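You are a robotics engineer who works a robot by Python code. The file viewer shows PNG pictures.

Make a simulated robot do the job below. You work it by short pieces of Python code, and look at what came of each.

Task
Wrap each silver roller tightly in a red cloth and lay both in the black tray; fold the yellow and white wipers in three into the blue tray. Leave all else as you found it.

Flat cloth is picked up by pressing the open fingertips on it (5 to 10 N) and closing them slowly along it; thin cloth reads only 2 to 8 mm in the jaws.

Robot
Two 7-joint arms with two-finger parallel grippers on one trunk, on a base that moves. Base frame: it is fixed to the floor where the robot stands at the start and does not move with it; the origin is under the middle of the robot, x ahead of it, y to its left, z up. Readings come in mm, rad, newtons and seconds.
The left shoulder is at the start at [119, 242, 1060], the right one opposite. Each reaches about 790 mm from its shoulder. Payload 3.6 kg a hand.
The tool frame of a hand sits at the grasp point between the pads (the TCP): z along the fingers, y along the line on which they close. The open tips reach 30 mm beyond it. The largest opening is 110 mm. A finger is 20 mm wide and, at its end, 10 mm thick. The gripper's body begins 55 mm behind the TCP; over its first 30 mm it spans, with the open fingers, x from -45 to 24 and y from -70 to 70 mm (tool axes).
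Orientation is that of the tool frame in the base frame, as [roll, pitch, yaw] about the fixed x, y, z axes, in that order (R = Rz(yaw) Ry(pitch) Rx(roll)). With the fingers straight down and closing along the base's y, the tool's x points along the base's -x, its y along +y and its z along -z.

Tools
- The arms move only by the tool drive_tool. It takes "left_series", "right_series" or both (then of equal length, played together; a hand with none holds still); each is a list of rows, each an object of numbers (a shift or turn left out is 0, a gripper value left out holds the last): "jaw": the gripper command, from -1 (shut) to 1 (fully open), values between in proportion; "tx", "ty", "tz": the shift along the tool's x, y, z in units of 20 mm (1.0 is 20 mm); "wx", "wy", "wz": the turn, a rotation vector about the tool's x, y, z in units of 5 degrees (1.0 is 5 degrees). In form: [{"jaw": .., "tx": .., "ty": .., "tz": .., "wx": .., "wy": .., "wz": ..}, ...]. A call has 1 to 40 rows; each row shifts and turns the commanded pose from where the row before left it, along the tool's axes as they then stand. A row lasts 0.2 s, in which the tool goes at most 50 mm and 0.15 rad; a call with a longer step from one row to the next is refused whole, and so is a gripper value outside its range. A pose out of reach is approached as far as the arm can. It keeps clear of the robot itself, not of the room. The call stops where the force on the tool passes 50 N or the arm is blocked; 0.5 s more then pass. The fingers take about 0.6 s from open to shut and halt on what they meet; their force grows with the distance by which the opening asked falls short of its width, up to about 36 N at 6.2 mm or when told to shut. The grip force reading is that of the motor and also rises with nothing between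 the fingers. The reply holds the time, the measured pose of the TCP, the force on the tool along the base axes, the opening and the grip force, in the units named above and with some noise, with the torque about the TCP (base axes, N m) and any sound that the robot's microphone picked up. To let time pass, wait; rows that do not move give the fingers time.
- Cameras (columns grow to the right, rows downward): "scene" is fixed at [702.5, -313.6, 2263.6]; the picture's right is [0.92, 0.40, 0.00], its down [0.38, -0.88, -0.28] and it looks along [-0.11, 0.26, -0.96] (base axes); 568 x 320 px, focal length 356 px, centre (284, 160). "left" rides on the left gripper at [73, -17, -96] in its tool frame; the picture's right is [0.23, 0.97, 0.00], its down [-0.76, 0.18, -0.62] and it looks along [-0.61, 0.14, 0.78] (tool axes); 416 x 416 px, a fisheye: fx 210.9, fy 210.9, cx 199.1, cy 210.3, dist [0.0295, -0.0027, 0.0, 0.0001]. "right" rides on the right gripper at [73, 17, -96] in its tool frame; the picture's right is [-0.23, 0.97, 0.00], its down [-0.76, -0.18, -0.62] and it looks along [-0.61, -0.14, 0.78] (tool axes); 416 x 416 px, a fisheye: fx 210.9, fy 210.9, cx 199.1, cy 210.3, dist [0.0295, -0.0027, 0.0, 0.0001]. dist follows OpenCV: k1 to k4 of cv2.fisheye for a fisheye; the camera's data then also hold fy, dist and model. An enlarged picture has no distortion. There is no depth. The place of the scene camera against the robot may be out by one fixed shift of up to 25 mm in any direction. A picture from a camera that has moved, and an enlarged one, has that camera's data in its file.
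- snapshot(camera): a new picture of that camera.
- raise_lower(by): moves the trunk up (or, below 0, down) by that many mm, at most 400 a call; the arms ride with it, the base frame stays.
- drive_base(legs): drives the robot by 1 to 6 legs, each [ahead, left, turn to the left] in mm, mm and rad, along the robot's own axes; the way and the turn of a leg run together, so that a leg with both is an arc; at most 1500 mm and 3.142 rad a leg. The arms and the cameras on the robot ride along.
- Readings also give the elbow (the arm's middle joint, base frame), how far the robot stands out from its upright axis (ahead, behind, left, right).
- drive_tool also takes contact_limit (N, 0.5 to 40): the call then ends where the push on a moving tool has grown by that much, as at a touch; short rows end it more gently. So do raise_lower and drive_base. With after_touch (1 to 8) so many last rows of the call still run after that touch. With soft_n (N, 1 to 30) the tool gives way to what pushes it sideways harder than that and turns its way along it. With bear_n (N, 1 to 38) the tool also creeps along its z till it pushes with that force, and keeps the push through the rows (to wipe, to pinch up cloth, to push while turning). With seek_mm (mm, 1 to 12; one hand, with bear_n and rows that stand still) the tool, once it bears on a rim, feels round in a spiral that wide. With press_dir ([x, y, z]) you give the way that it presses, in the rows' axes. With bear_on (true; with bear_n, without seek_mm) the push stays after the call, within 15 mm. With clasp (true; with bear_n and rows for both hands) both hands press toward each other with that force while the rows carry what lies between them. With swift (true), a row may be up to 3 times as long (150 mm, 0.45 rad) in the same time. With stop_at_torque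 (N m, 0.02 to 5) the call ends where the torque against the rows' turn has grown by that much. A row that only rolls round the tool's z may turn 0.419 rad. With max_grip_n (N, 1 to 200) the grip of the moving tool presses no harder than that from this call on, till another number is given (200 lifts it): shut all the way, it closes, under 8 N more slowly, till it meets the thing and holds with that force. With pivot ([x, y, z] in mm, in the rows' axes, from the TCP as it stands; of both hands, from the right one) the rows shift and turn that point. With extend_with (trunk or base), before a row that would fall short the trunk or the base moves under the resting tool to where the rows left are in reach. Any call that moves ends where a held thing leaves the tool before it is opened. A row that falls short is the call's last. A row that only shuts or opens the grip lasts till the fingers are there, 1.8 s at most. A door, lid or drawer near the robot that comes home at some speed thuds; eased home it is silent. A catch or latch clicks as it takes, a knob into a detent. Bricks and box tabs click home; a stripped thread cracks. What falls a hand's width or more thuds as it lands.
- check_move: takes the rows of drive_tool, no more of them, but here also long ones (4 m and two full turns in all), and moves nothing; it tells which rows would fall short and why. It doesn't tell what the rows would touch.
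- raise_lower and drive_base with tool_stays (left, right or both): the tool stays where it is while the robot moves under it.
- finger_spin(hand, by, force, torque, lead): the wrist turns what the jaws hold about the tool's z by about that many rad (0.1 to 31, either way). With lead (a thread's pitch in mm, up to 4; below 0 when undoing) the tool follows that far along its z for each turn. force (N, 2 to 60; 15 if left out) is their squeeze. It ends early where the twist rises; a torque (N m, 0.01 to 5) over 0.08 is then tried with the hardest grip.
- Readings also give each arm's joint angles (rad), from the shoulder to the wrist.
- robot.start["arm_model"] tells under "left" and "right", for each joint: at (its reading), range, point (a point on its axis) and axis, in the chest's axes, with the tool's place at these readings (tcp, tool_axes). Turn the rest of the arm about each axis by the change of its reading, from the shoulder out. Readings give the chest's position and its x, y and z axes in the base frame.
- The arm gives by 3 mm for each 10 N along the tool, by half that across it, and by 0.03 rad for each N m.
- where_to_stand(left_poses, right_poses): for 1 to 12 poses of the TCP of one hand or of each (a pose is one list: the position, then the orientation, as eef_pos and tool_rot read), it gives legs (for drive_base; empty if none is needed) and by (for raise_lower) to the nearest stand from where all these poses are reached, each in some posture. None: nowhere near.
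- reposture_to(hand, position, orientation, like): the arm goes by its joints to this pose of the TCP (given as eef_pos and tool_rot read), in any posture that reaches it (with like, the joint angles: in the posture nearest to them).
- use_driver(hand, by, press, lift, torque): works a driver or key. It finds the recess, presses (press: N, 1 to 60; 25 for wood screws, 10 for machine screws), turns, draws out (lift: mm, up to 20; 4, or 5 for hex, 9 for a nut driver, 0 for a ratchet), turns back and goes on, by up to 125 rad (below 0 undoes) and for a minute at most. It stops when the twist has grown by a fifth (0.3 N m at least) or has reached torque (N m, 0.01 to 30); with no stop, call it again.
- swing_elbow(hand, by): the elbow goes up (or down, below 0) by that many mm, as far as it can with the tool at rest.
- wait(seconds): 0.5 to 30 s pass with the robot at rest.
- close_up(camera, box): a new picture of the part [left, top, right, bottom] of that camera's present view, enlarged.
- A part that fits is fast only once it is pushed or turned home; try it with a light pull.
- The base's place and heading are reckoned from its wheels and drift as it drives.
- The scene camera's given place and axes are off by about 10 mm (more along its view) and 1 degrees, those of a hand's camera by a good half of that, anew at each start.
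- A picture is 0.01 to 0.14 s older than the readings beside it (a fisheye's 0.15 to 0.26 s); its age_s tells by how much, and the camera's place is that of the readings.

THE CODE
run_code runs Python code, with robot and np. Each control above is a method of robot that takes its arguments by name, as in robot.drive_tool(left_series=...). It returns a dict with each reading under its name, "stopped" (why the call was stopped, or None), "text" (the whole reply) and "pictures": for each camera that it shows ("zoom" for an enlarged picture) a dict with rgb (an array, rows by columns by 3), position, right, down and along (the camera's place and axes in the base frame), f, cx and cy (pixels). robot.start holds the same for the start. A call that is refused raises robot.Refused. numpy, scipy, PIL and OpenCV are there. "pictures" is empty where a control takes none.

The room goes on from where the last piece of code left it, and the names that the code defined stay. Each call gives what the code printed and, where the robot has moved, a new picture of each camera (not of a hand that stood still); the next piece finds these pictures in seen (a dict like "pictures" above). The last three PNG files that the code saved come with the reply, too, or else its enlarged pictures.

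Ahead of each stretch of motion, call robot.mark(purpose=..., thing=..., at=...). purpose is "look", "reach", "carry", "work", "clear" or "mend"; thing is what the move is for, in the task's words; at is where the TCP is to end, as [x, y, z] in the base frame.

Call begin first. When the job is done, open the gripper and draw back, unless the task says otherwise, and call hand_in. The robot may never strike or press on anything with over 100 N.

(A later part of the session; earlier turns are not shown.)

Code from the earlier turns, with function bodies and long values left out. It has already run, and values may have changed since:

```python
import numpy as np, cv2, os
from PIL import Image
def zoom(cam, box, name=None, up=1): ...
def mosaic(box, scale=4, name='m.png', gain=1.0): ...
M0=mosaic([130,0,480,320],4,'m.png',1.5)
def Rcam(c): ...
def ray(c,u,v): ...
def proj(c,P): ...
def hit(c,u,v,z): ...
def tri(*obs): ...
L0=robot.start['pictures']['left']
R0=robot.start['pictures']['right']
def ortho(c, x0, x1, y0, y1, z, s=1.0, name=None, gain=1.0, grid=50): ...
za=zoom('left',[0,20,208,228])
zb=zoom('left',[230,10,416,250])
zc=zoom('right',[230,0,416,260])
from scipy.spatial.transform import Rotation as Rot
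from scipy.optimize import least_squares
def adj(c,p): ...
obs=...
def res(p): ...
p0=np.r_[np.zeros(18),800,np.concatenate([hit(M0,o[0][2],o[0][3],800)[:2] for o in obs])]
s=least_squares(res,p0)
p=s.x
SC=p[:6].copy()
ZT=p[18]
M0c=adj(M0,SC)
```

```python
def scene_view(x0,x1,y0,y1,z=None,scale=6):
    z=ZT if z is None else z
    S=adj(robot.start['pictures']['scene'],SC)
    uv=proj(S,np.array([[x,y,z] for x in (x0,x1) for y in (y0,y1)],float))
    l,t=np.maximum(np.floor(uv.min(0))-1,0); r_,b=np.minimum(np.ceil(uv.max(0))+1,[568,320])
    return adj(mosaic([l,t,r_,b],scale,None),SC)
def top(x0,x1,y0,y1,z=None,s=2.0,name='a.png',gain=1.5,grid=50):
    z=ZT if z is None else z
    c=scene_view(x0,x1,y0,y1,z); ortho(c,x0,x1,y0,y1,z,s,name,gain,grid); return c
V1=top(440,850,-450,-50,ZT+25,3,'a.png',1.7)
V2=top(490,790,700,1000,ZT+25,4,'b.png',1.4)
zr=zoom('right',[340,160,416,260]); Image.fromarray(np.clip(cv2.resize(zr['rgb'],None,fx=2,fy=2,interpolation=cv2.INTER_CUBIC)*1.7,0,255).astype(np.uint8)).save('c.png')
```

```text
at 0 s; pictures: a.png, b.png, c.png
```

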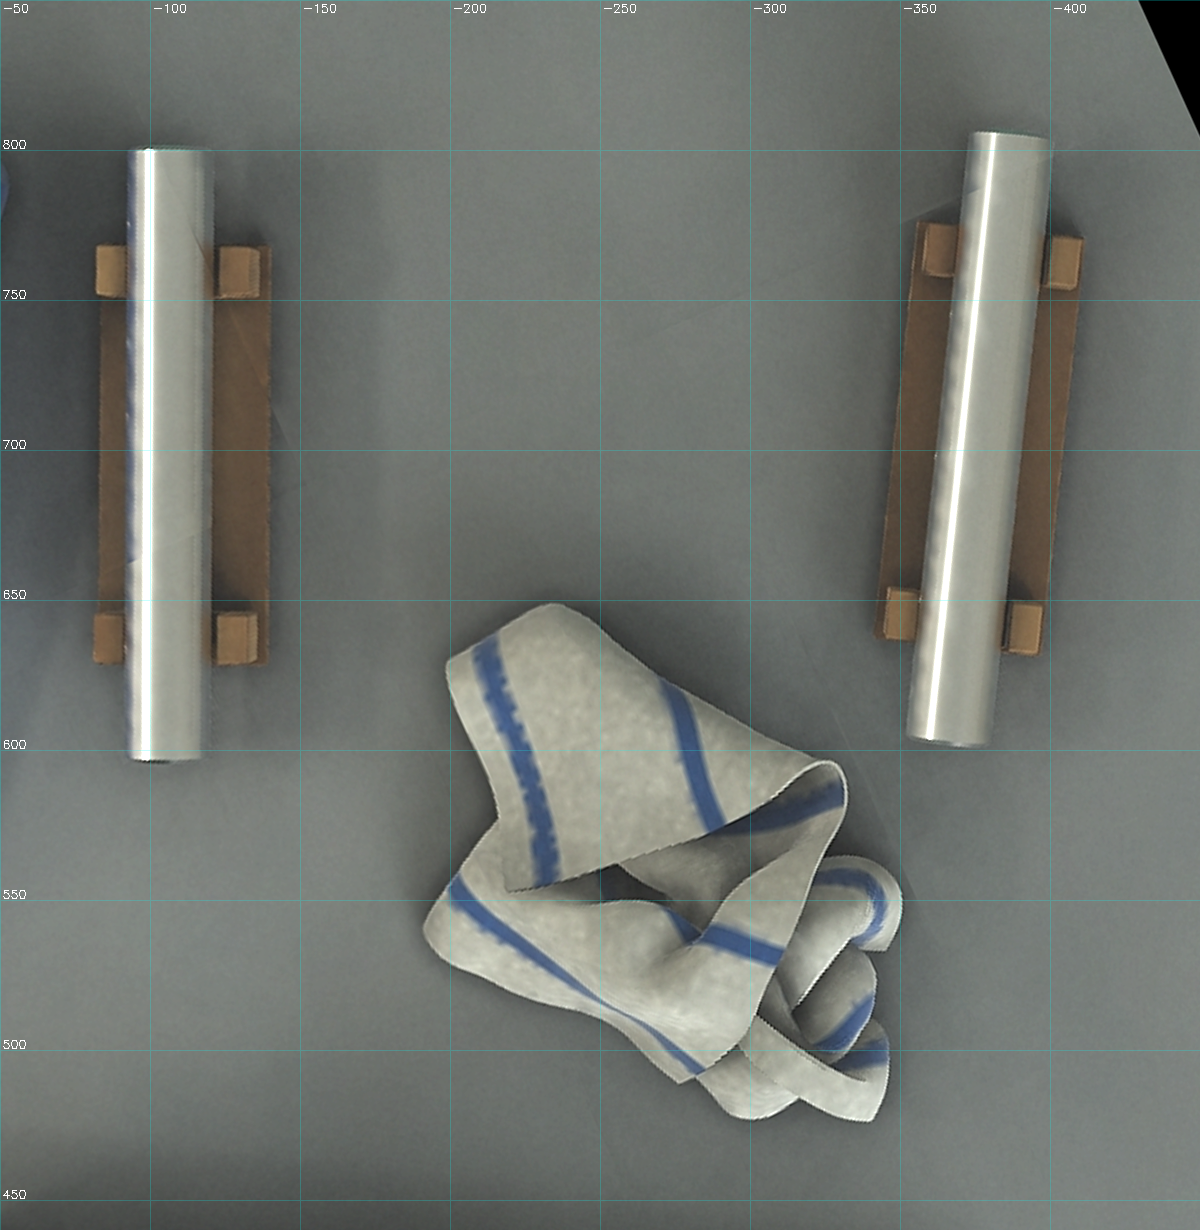

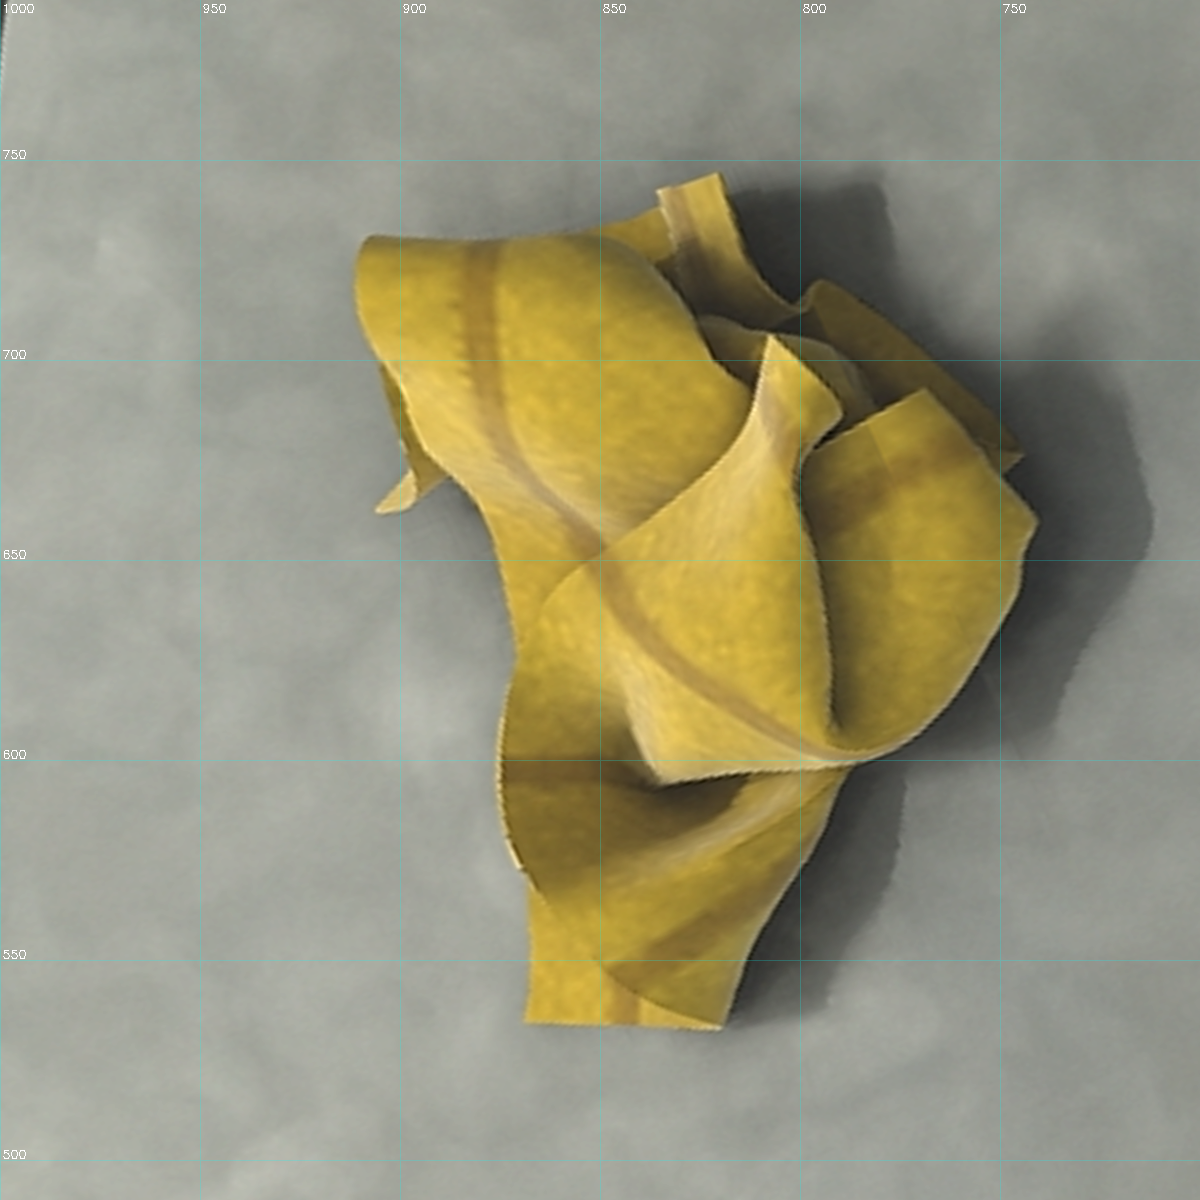

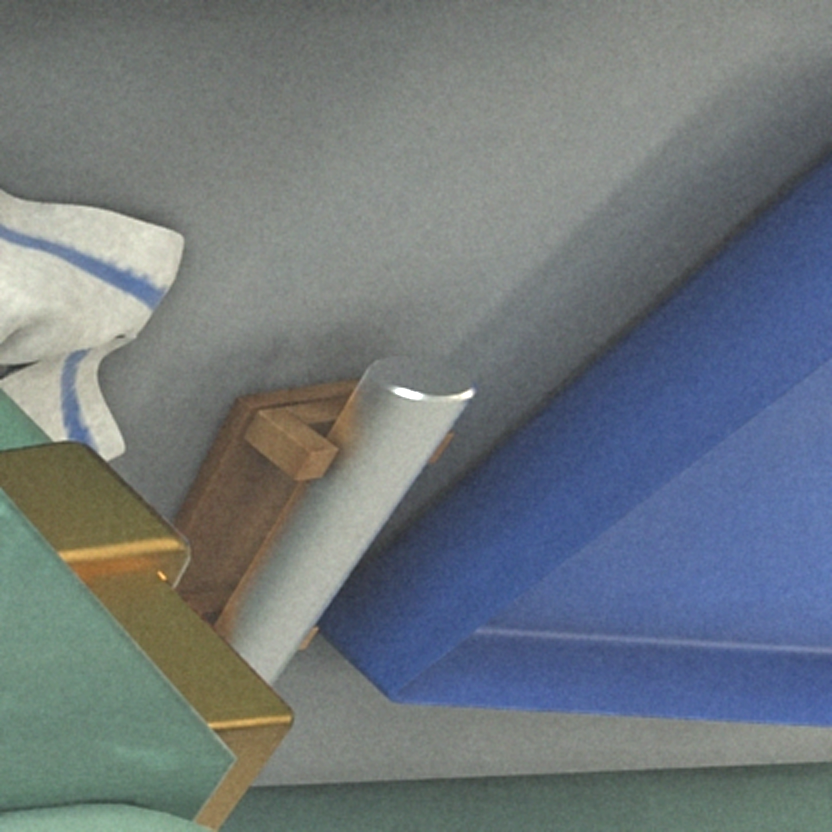

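```python
PL=p[6:12].copy(); PR=p[12:18].copy()
u=proj(V1,[596.5,-106.5,ZT+25])
print('roller1 near end',tri((V1,*u),(adj(zr,PR),418/2,378/2),(adj(za,PL),452/2,762/2)))
u=proj(V1,[637,-129,ZT+25]); print('post',tri((V1,*u),(adj(zr,PR),317/2,463/2)))
# ---------- motion helpers
ST={'last':robot.start}
def pose(h,r=None):
    r=r or ST['last']
    return np.array(r[h+'_eef_pos'],float), Rot.from_euler('xyz',r[h+'_tool_rot']).as_matrix()
def Rz(d): return Rot.from_euler('z',d,degrees=True).as_matrix()
def Rax(ax,d): ax=np.array(ax,float); return Rot.from_rotvec(ax/np.linalg.norm(ax)*np.radians(d)).as_matrix()
RD=np.array([[-1,0,0],[0,1,0],[0,0,-1.]])
def down(yaw=0,lean=0,roll=0):
    # yaw: heading of the hand (camera behind it); lean>0: tips point ahead along the heading; roll>0: tips point to the left of the heading
    return Rz(yaw)@Rax([1,0,0],roll)@Rax([0,1,0],-lean)@RD
def eul(R): return list(Rot.from_matrix(R).as_euler('xyz'))
def jawv(w): return float(np.clip(w/55.-1,-1,1))
def to_rows(p0,R0,seq):
    rows=[]; p,R=np.array(p0,float),R0
    for q,Q,w in seq:
        t=R.T@(np.array(q)-p)/20; rv=np.degrees(Rot.from_matrix(R.T@Q).as_rotvec())/5
        row=dict(tx=float(t[0]),ty=float(t[1]),tz=float(t[2]),wx=float(rv[0]),wy=float(rv[1]),wz=float(rv[2]))
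        if w is not None: row['jaw']=jawv(w)
        rows.append(row); p,R=np.array(q,float),Q
    return rows
from scipy.spatial.transform import Slerp
from scipy.ndimage import gaussian_filter1d
def dense(p0,R0,w0,wps,step=40,rstep=7.5,smooth=0.6):
    # wps: list of (pos,R,width[,step]); returns fine samples and their time in rows
    T=[0.]; P=[np.array(p0,float)]; Rs=[R0]; W=[w0]
    for wp in wps:
        q=P[-1] if wp[0] is None else np.array(wp[0],float); Q=Rs[-1] if wp[1] is None else wp[1]; w=W[-1] if wp[2] is None else wp[2]
        st=wp[3] if len(wp)>3 else step
        a=np.degrees(np.linalg.norm(Rot.from_matrix(Rs[-1].T@Q).as_rotvec()))
        T.append(T[-1]+max(np.linalg.norm(q-P[-1])/st,a/rstep,0.5)); P.append(q); Rs.append(Q); W.append(w)
    return np.array(T),np.array(P),Rs,W,smooth
def sample(d,n):
    T,P,Rs,W,sm=d; k=10; tt=np.linspace(0,T[-1],n*k+1)
    PP=np.stack([np.interp(tt,T,P[:,i]) for i in range(3)],1)
    if sm>0 and len(T)>2:
        m=min(int(4*sm*k),n*k); ext=np.r_[2*PP[0]-PP[m:0:-1],PP,2*PP[-1]-PP[-2:-m-2:-1]]
        PP=gaussian_filter1d(ext,sm*k,axis=0)[m:-m]; PP[-1]=P[-1]
    QQ=Slerp(T,Rot.from_matrix(np.array(Rs)))(np.clip(tt[k::k],0,T[-1])).as_matrix()
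    WW=np.interp(tt[k::k],T,W)
    return [(PP[k::k][i],QQ[i],WW[i]) for i in range(n)]
JAW={'left':110.,'right':110.}
def plan(left=None,right=None,nmin=1,**kw):
    ds={h:dense(*pose(h),JAW[h],w,**kw) for h,w in (('left',left),('right',right)) if w}
    n=max(nmin,int(np.ceil(max(d[0][-1] for d in ds.values())-1e-6)))
    out={}
    for h,d in ds.items():
        seq=sample(d,n)
        if all(abs(w-JAW[h])<1e-6 for _,_,w in seq): seq=[(a,b,None) for a,b,_ in seq]
        out[h+'_series']=to_rows(*pose(h),seq)
    return out
def report(r,hands=('left','right')):
    ST['last']=r
    print('t',r['time_s'],'stopped:',r['stopped'])
    for h in hands:
        print(' ',h,np.array(r[h+'_eef_pos']),'rot',np.degrees(r[h+'_tool_rot']).round(1),'F',r[h+'_ft_force'],'w',r[h+'_gripper_width'],'g',r[h+'_grip_force'])
    known=set(robot.start.keys())
    for k in r:
        if k not in known: print('  ',k,r[k])
    return r
def drive(ser,quiet=False,**kw):
    n=len(next(iter(ser.values()))); r=None
    for i in range(0,n,40):
        r=robot.drive_tool(**{k:v[i:i+40] for k,v in ser.items()},**kw); ST['last']=r
        for k,v in ser.items():
            for row in v[i:i+40]:
                if 'jaw' in row: JAW[k[:-7]]=(row['jaw']+1)*55
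        if r['stopped']: break
    if not quiet or r['stopped']: report(r,[k[:-7] for k in ser])
    return r
def go(left=None,right=None,opts={},quiet=False,**kw): return drive(plan(left,right,**kw),quiet,**opts)
def chk(left=None,right=None,**kw):
    s=plan(left,right,**kw); r=robot.check_move(**{k:v[:40] for k,v in s.items()}); print(len(next(iter(s.values()))),'rows:',r['text']); return r
chk(right=[([690,-107,920],down(0),None),([698,-107,850],down(0),None)])
chk(right=[([690,-374,920],down(-5),None),([704,-374,850],down(-5),None)])
chk(left=[([270,230,900],down(-97),None),([270,230,826],down(-97),None)])
chk(right=[([260,-200,1000],down(30),None),([260,50,900],down(83),None),([260,50,826],down(83),None)])
```

```text
roller1 near end (array([ 598.59, -108.02,  829.  ]), [1.6, 1.5, 1.9])
post (array([ 637.18, -129.75,  829.01]), [0.2, 0.2])
16 rows: right hand would fall short: row 9, 10, 11, 12, 13, 14, 15 (row 9: joint 2, 3 at its end (1 is at the shoulder); short by 26.0 mm and 0.0 rad; another posture of the arm reaches the last pose; with extend_with the robot looks for a place from which the rows are in reach)
12 rows: every row is in reach
15 rows: left hand would fall short: row 8, 9, 10, 11, 12, 13, 14, 15 (row 8: joint 4 at its end (1 is at the shoulder); short by 5.0 mm and 0.035 rad; the last pose is in reach with the trunk moved by 150.0 mm; with extend_with the robot looks for a place from which the rows are in reach)
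18 rows: right hand would fall short: row 5, 6, 7, 8, 9, 10, 11, 12, 13, 14, 15, 16, 17, 18 (row 5: joint 2, 6 at its end (1 is at the shoulder); short by 23.0 mm and 0.035 rad; the last pose is in reach with the trunk moved by 100.0 mm; with extend_with the robot looks for a place from which the rows are in reach)
at 0 s; pictures: scene
```

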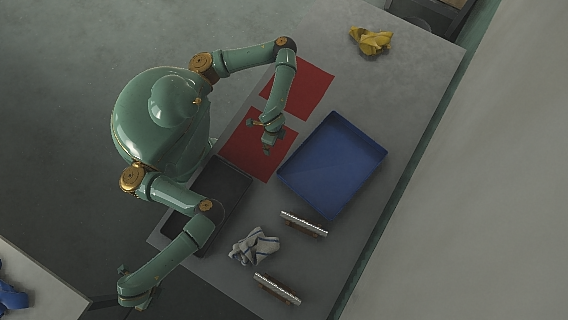

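```python
z1=zoom('left',[80,100,190,190]); z2=zoom('left',[180,110,300,210]); z3=zoom('left',[270,30,400,200])
def show(z,n,f=2,g=1.6): Image.fromarray(np.clip(cv2.resize(z['rgb'],None,fx=f,fy=f,interpolation=cv2.INTER_CUBIC)*g,0,255).astype(np.uint8)).save(n)
show(z1,'a.png'); show(z3,'b.png')
V3=top(150,620,-420,320,ZT,1.8,'c.png',2.2)
```

```text
at 0 s; pictures: a.png, b.png, c.png
```

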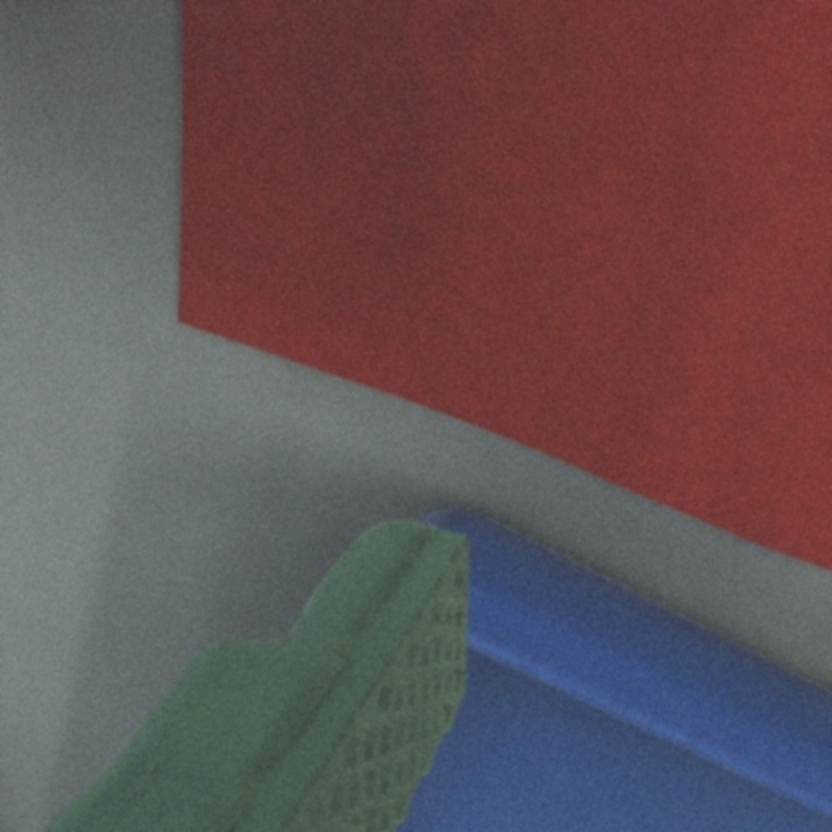

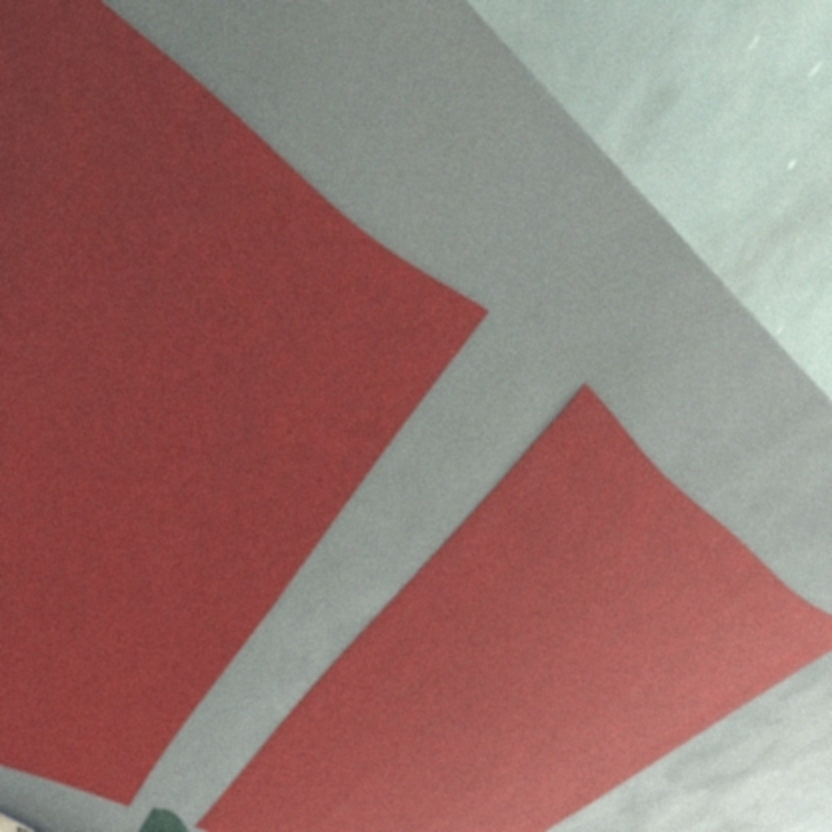

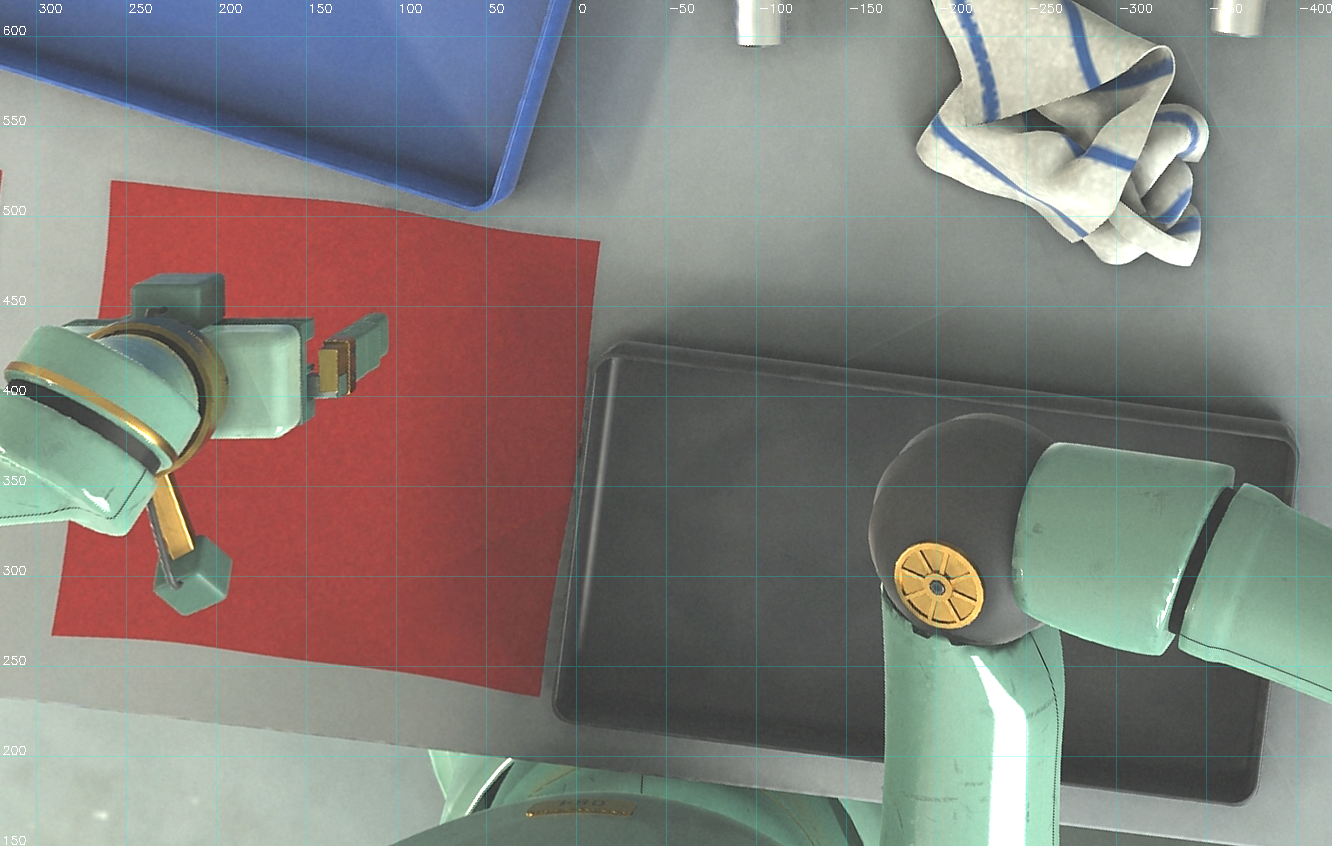

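```python
AM=robot.start['arm_model']
def fk(h,q):
    m=AM[h]; R=np.eye(3); t=np.zeros(3); axs=[]; pts=[]
    for i in range(7):
        a=np.array(m['axis'][i]); a/=np.linalg.norm(a); pt=np.array(m['point'][i])
        axs.append(R@a); pts.append(R@pt+t)
        Ri=Rot.from_rotvec(a*(q[i]-m['at'][i])).as_matrix()
        t=R@(pt-Ri@pt)+t; R=R@Ri
    return R@np.array(m['tcp'])+t, R@np.array(m['tool_axes']).T, np.array(axs), np.array(pts)
def chest(r=None):
    r=r or ST['last']; return np.array(r['chest position']), np.array(r['chest axes']).T
for h in ('left','right'):
    q=robot.start[h+'_joint angles']; P,R,_,pts=fk(h,q); c,C=chest(); print(h,C@P+c,np.degrees(eul(Rot.from_matrix(C@R).as_matrix())),C@pts[3]+c)
def ik(h,q,P,R,c,C,it=60):
    q=np.array(q,float); rg=np.array(AM[h]['range']); Pc=C.T@(np.array(P)-c); Rc=C.T@R
    mid=rg.mean(1); half=(rg[:,1]-rg[:,0])/2
    for k in range(it):
        p_,R_,ax,pt=fk(h,q)
        e=np.r_[(Pc-p_)/300,Rot.from_matrix(Rc@R_.T).as_rotvec()]
        J=np.r_[np.cross(ax,p_-pt).T/300,ax.T]
        Jp=J.T@np.linalg.inv(J@J.T+1e-3*np.eye(6))
        u=(q-mid)/half; g=-0.15*u**5*(k<it-10)
        dq=Jp@e+(np.eye(7)-Jp@J)@g; dq*=min(1,.25/max(np.abs(dq).max(),1e-9))
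        q=np.clip(q+dq,rg[:,0],rg[:,1])
    p_,R_,ax,pt=fk(h,q)
    return q,np.linalg.norm(Pc-p_),np.min(np.minimum(q-rg[:,0],rg[:,1]-q)),C@pt[3]+c
def chest_at(x,y,hd,dz=0):
    c,C=chest(robot.start); return Rz(hd)@c+[x,y,dz], Rz(hd)@C
def trial(h,poses,x,y,hd,dz,q=None):
    q=ST['last'][h+'_joint angles'] if q is None else q; c,C=chest_at(x,y,hd,dz)
    for P,R in poses:
        q,e,m,el=ik(h,q,P,R,c,C); print('  ',h,np.array(P),'err %.0f margin %.2f'%(e,m),q,'elbow',el.round(0))
for dz in (0,120):
    print('dz',dz)
    trial('right',[([690,-107,920],down(0,15)),([698,-107,845],down(0,15))],0,0,0,dz)
    trial('right',[([450,0,950],down(40)),([330,145,826],down(83)),([242,82,826],down(83)),([492,49,856],down(83))],-120,190,-7,dz)
    trial('left',[([450,300,950],down(-40)),([260,230,826],down(-97)),([510,197,856],down(-97))],-120,190,-7,dz)
print(robot.where_to_stand(left_poses=[[260,230,826]+eul(down(-97)),[510,197,856]+eul(down(-97))],right_poses=[[242,82,826]+eul(down(83)),[492,49,856]+eul(down(83))])['text'])
```

```text
left [458.   122.63 963.61] [-179.98   -0.25 -179.9 ] [ 380.67  400.26 1128.19]
right [ 347.26 -520.28 1044.01] [ 179.6     0.11 -179.82] [ 416.16 -250.71 1159.06]
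dz 0
   right [ 690 -107  920] err 0 margin 0.11 [ 1.38 -0.29  0.    1.11  1.88  2.58  2.23] elbow [ 399. -151.  951.]
   right [ 698 -107  845] err 0 margin 0.09 [ 1.27 -0.31  0.05  1.06  2.06  2.24  2.45] elbow [ 383. -146.  921.]
   right [450   0 950] err 296 margin 0.00 [ 1.56 -0.4   0.83  1.83  0.2   2.86  0.29] elbow [268.   2. 995.]
   right [330 145 826] err 299 margin 0.00 [ 0.64 -0.4  -0.09  1.95  0.08  2.86 -0.28] elbow [110.  44. 802.]
   right [242  82 826] err 196 margin 0.00 [ 0.33 -0.4  -0.31  2.27  0.19  2.86 -0.48] elbow [ 26.  60. 778.]
   right [492  49 856] err 125 margin 0.00 [ 1.25 -0.4   0.33  1.22  1.07  2.86  0.15] elbow [237.  17. 919.]
   left [450 300 950] err 0 margin 0.45 [ 2.06  0.65 -1.61  1.68  2.42 -2.01  1.12] elbow [ 306.  550. 1114.]
   left [260 230 826] err 0 margin 0.22 [ 1.81  0.52 -1.7   2.29  2.   -1.78  0.76] elbow [ 326.  510. 1046.]
   left [510 197 856] err 0 margin 0.66 [ 1.76  0.26 -1.45  1.19  2.11 -1.99  0.  ] elbow [ 339.  431. 1035.]
dz 120
   right [ 690 -107  920] err 0 margin 0.08 [ 1.17 -0.32  0.06  1.08  2.11  2.12  2.51] elbow [ 368. -144. 1016.]
   right [ 698 -107  845] err 0 margin 0.03 [ 1.15 -0.37  0.24  0.88  2.16  1.75  2.66] elbow [ 361. -136. 1012.]
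   right [450   0 950] err 161 margin 0.00 [ 1.12 -0.4   0.44  1.55  0.83  2.86  0.59] elbow [ 215.   17. 1005.]
   right [330 145 826] err 0 margin 0.02 [ 0.52 -0.38 -0.47  1.66  1.67  2.8   0.79] elbow [ 77.  51. 910.]
   right [242  82 826] err 18 margin 0.00 [ 0.15 -0.4  -0.37  2.1   1.3   2.86  0.33] elbow [-26.  68. 896.]
   right [492  49 856] err 0 margin 0.13 [ 1.08 -0.27 -0.18  1.02  2.2   2.36  1.  ] elbow [213.  -5. 993.]
   left [450 300 950] err 0 margin 0.79 [ 1.72  0.66 -1.52  1.7   2.07 -1.89  1.06] elbow [ 308.  552. 1147.]
   left [260 230 826] err 0 margin 0.37 [ 1.37  0.53 -1.67  2.14  1.62 -1.84  0.66] elbow [ 292.  516. 1046.]
   left [510 197 856] err 0 margin 0.61 [ 1.48  0.21 -1.36  1.07  1.77 -1.83 -0.16] elbow [ 322.  416. 1074.]
legs: [[-75.0, 150.0, 0.0]]
by: 0.0
at 0 s; pictures: scene
```

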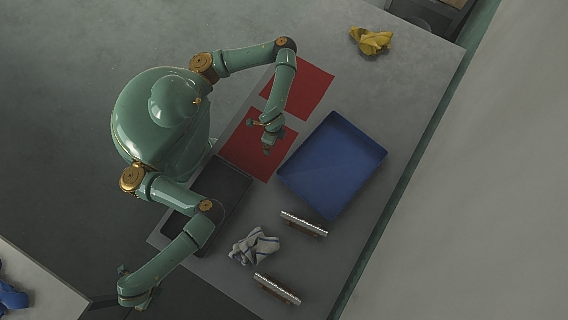

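```python
for seed in ([1.9,0.3,-1.3,1.2,2.3,-2.0,1.5],[1.9,0.3,-1.3,1.2,-0.5,2.0,-1.0]):
  for dz in (0,100):
    print('seed',seed,'dz',dz)
    trial('right',[([680,-107,930],down(0,10)),([698,-107,845],down(0,10))],0,0,0,dz,seed)
    trial('right',[([450,0,950],down(40)),([330,145,826],down(83)),([242,82,826],down(83)),([492,49,856],down(83))],-90,170,-7,dz,seed)
    trial('right',[([300,-190,850],down(83))],-90,60,-7,dz,seed)
```

```text
seed [1.9, 0.3, -1.3, 1.2, 2.3, -2.0, 1.5] dz 0
   right [ 680 -107  930] err 0 margin 0.65 [ 1.86  0.25 -1.37  1.05  2.01 -1.99  1.44] elbow [ 428. -290. 1069.]
   right [ 698 -107  845] err 0 margin 0.59 [ 1.68  0.19 -1.29  0.92  1.76 -1.85  1.29] elbow [ 427. -272. 1014.]
   right [450   0 950] err 0 margin 0.45 [ 2.04  0.45 -1.58  1.57  2.41 -2.02  0.98] elbow [ 272. -227. 1114.]
   right [330 145 826] err 0 margin 0.56 [ 1.79  0.16 -1.65  1.86  2.05 -1.81  0.71] elbow [ 306. -143. 1039.]
   right [242  82 826] err 0 margin 0.21 [ 1.85  0.35 -1.74  2.3   1.99 -1.74  0.92] elbow [ 290. -201. 1056.]
   right [492  49 856] err 0 margin 0.64 [ 1.78  0.24 -1.5   1.31  2.13 -1.96  0.14] elbow [ 300. -168. 1039.]
   right [ 300 -190  850] err 0 margin 0.23 [ 1.77  0.94 -1.55  2.29  2.11 -1.9   0.39] elbow [ 176. -452. 1044.]
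seed [1.9, 0.3, -1.3, 1.2, 2.3, -2.0, 1.5] dz 100
   right [ 680 -107  930] err 0 margin 0.65 [ 1.65  0.25 -1.34  1.06  1.76 -1.83  1.36] elbow [ 424. -291. 1106.]
   right [ 698 -107  845] err 0 margin 0.52 [ 1.5   0.12 -1.24  0.78  1.51 -1.64  1.12] elbow [ 416. -252. 1060.]
   right [450   0 950] err 0 margin 0.74 [ 1.78  0.46 -1.54  1.6   2.13 -1.92  0.94] elbow [ 275. -231. 1140.]
   right [330 145 826] err 0 margin 0.56 [ 1.48  0.16 -1.65  1.76  1.76 -1.82  0.63] elbow [ 285. -139. 1045.]
   right [242  82 826] err 0 margin 0.33 [ 1.47  0.38 -1.76  2.19  1.68 -1.84  0.87] elbow [ 263. -205. 1044.]
   right [492  49 856] err 0 margin 0.61 [ 1.54  0.21 -1.44  1.23  1.84 -1.85  0.02] elbow [ 289. -156. 1067.]
   right [ 300 -190  850] err 0 margin 0.31 [ 1.36  0.9  -1.44  2.2   1.76 -1.86  0.31] elbow [ 161. -443. 1061.]
seed [1.9, 0.3, -1.3, 1.2, -0.5, 2.0, -1.0] dz 0
   right [ 680 -107  930] err 0 margin 0.16 [ 2.12  0.23 -1.9   1.05 -1.82  1.62 -2.84] elbow [ 420. -286. 1133.]
   right [ 698 -107  845] err 0 margin 0.17 [ 1.95  0.18 -1.91  0.92 -1.84  1.47 -2.83] elbow [ 430. -269. 1081.]
   right [450   0 950] err 0 margin 0.00 [ 2.33  0.39 -1.99  1.57 -1.61  1.63 -3.  ] elbow [ 256. -210. 1187.]
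   right [330 145 826] err 0 margin 0.00 [ 2.25  0.01 -2.09  1.86 -1.6   1.16 -3.  ] elbow [ 293.  -99. 1167.]
   right [242  82 826] err 0 margin 0.00 [ 2.34  0.16 -2.15  2.3  -1.77  1.05 -3.  ] elbow [ 276. -144. 1193.]
   right [492  49 856] err 0 margin 0.00 [ 2.13  0.17 -2.07  1.31 -1.59  1.45 -3.  ] elbow [ 297. -147. 1132.]
   right [ 300 -190  850] err 0 margin 0.00 [ 2.57  0.64 -2.5   2.29 -1.65  1.05 -3.  ] elbow [ 187. -392. 1214.]
seed [1.9, 0.3, -1.3, 1.2, -0.5, 2.0, -1.0] dz 100
   right [ 680 -107  930] err 0 margin 0.28 [ 1.94  0.23 -1.92  1.06 -1.87  1.44 -2.73] elbow [ 429. -287. 1178.]
   right [ 698 -107  845] err 0 margin 0.19 [ 1.75  0.12 -1.91  0.78 -1.87  1.31 -2.81] elbow [ 429. -251. 1118.]
   right [450   0 950] err 0 margin 0.00 [ 2.19  0.36 -2.11  1.6  -1.63  1.37 -3.  ] elbow [ 275. -205. 1246.]
   right [330 145 826] err 0 margin 0.00 [ 2.11 -0.13 -2.32  1.76 -1.63  0.89 -3.  ] elbow [ 305.  -58. 1220.]
   right [242  82 826] err 0 margin 0.19 [ 2.14  0.01 -2.37  2.19 -2.04  0.88 -2.79] elbow [ 304. -103. 1230.]
   right [492  49 856] err 0 margin 0.00 [ 1.96  0.11 -2.16  1.23 -1.6   1.25 -3.  ] elbow [ 308. -133. 1177.]
   right [ 300 -190  850] err 67 margin 0.00 [ 2.4   0.41 -2.57  2.2  -1.74  0.65 -3.  ] elbow [ 247. -334. 1291.]
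at 0 s; pictures: none, as the robot has not moved
```

```python
q,e,m,el=ik('right',[1.86,0.25,-1.37,1.05,2.01,-1.99,1.44],[690,-108,955],down(0,0),*chest()); print(q,e,m)
robot.mark(purpose='reach',thing='silver roller',at=[698,-108,850])
r=report(robot.reposture_to(hand='right',position=[690,-108,955],orientation=eul(down(0)),like=[float(a) for a in q]))
print(r['text'])
```

```text
[ 1.9   0.03 -1.21  0.56  2.11 -2.27  1.33] 2.957087310546287e-13 0.4272803480638506
t 8.7 stopped: None
  left [458.5 122.8 962.9] rot [-180.    -0.3 -179.9] F [0.0, -0.1, 0.1] w 110.0 g 0.2
  right [ 690.2 -107.7  954.4] rot [-179.7    0.1 -179.8] F [-0.4, 0.3, -0.1] w 110.0 g 0.1
time_s: 8.7
left_eef_pos: [458.5, 122.8, 962.9]
left_tool_rot: [-3.141, -0.005, -3.14]
left_ft_force: [0.0, -0.1, 0.1]
left_ft_torque: [0.01, -0.01, 0.0]
left_gripper_width: 110.0
left_grip_force: 0.2
left_joint angles: [2.105, 0.623, -1.552, 2.007, 2.494, -2.002, 2.059]
left_elbow: [380.1, 400.2, 1127.8]
right_eef_pos: [690.2, -107.7, 954.4]
right_tool_rot: [-3.136, 0.002, -3.138]
right_ft_force: [-0.4, 0.3, -0.1]
right_ft_torque: [-0.02, -0.05, 0.02]
right_gripper_width: 110.0
right_grip_force: 0.1
right_joint angles: [1.888, 0.023, -1.159, 0.574, 2.073, -2.299, 1.353]
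right_elbow: [430.8, -221.9, 1082.8]
trunk travel left (down, up): [-179.0, 584.0]
robot x, y, heading: [0.4, 0.1, -0.003]
stands out: [740.0, 280.0, 460.0, 300.0]
chest position: [100.6, 0.3, 1065.2]
chest axes: [[0.9607, 0.0, -0.2776], [0.0, 1.0, -0.0001], [0.2776, 0.0001, 0.9607]]
at 9 s; pictures: scene, right
```

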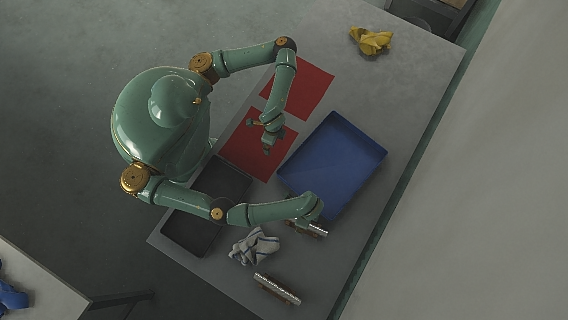

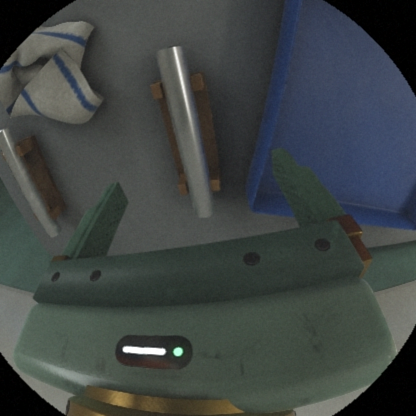

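```python
zR=zoom('right',[130,30,270,230]); zR2=zoom('right',[0,10,130,250])
ortho(zR,570,830,-190,-30,829,4,'a.png',2.0,25)
ortho(zR2,450,830,-420,-150,829,3,'b.png',2.0,25)
show(zR,'c.png',2,2)
# fingertip pixels in the right camera against the model
for y in (-55,55):
    P,R=pose('right'); print(y,[proj(seen['right'],P+R@np.array([x,y,30.])).round(1) for x in (-10,10)])
```

```text
-55 [array([133.2, 207.2]), array([122.6, 186. ])]
55 [array([277.6, 179.4]), array([276.7, 154.1])]
at 9 s; pictures: a.png, b.png, c.png
```

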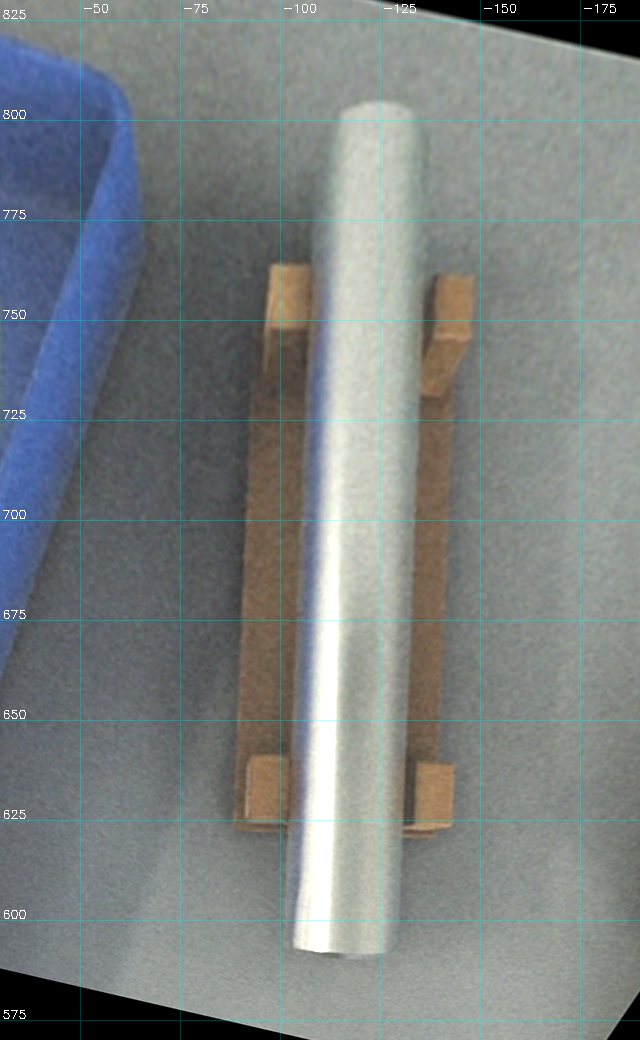

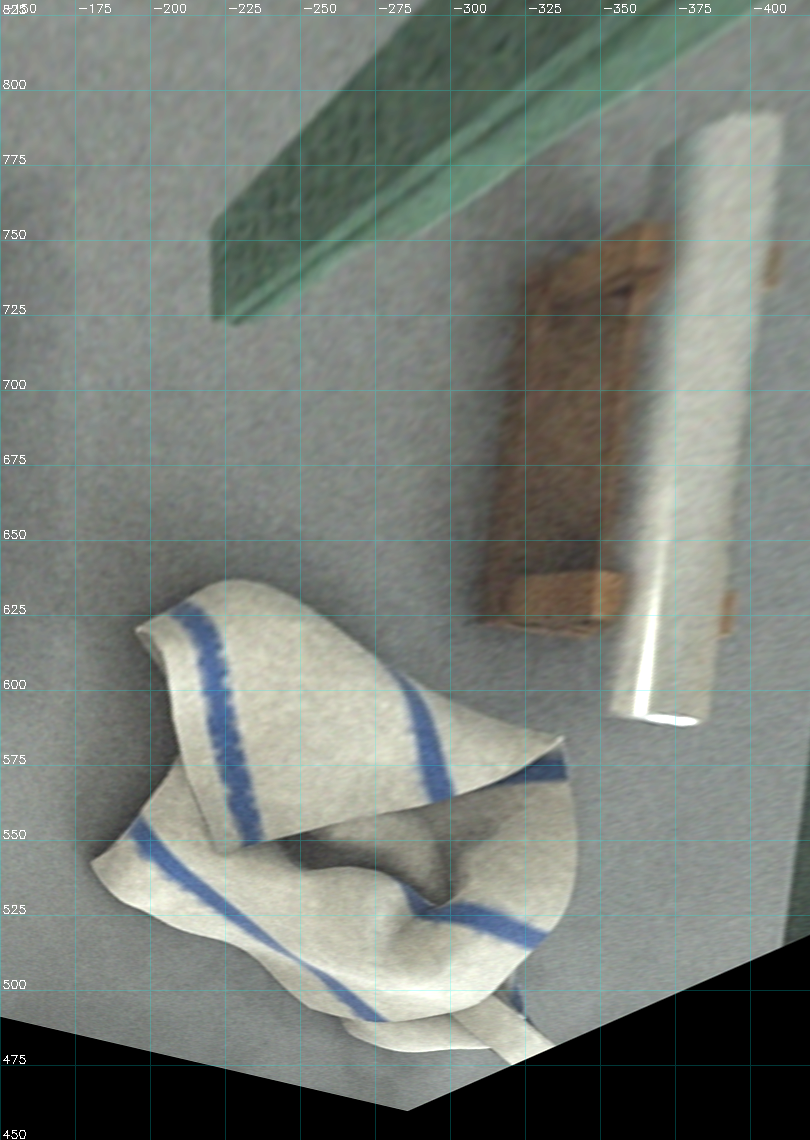

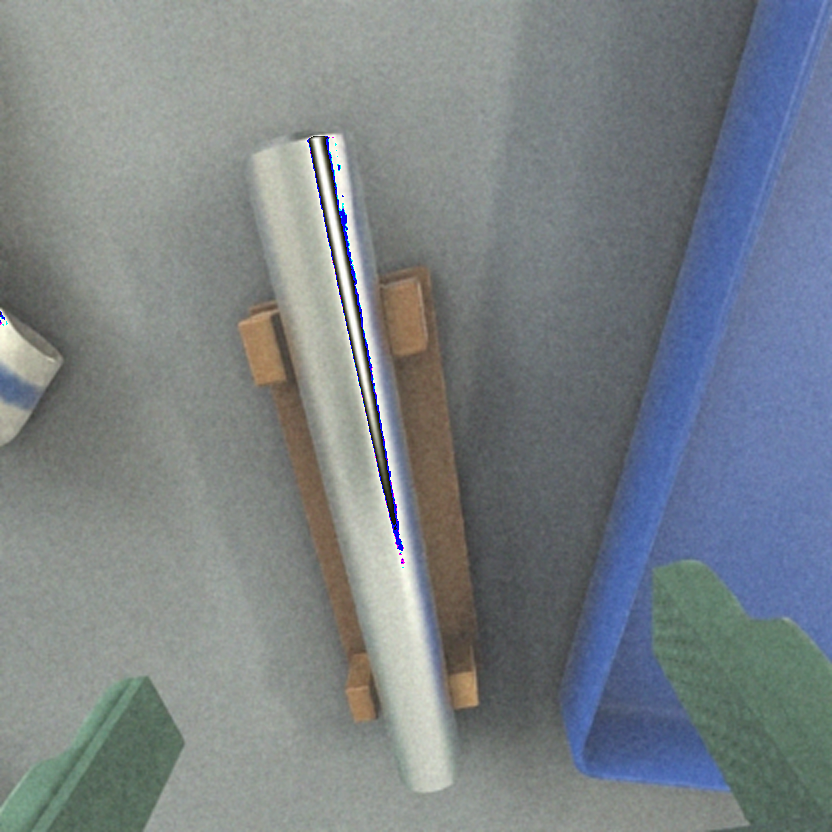

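```python
def show(z,n,f=2,g=1.6):
    im=np.clip(cv2.resize(z['rgb'],None,fx=f,fy=f,interpolation=cv2.INTER_CUBIC).astype(float)*g,0,255).astype(np.uint8)
    if n: Image.fromarray(im).save(n)
    return im
fr1=zoom('right',[85,170,145,230]); fr2=zoom('right',[255,135,315,195])
fl1=zoom('left',[95,138,155,198]); fl2=zoom('left',[260,175,320,235])
def fo(z,h):
    im=show(z,None,1.5,2.2); P,R=pose(h)
    for y in (-55,55):
        for x in (-10,10):
            for yy,zz in ((y,30),(y*65/55,30),(y,0)):
                u=proj(z,P+R@np.array([x,yy,zz]))*1.5; cv2.circle(im,(int(u[0]),int(u[1])),3,(255,0,0),-1)
    return im
Image.fromarray(np.vstack([np.hstack([fo(fr1,'right'),fo(fr2,'right')]),np.hstack([fo(fl1,'left'),fo(fl2,'left')])])).save('a.png')
PR1=pose('right'); PL1=pose('left')
V4=top(550,850,-250,50,829,3,'b.png',1.7)
```

```text
at 9 s; pictures: a.png, b.png
```

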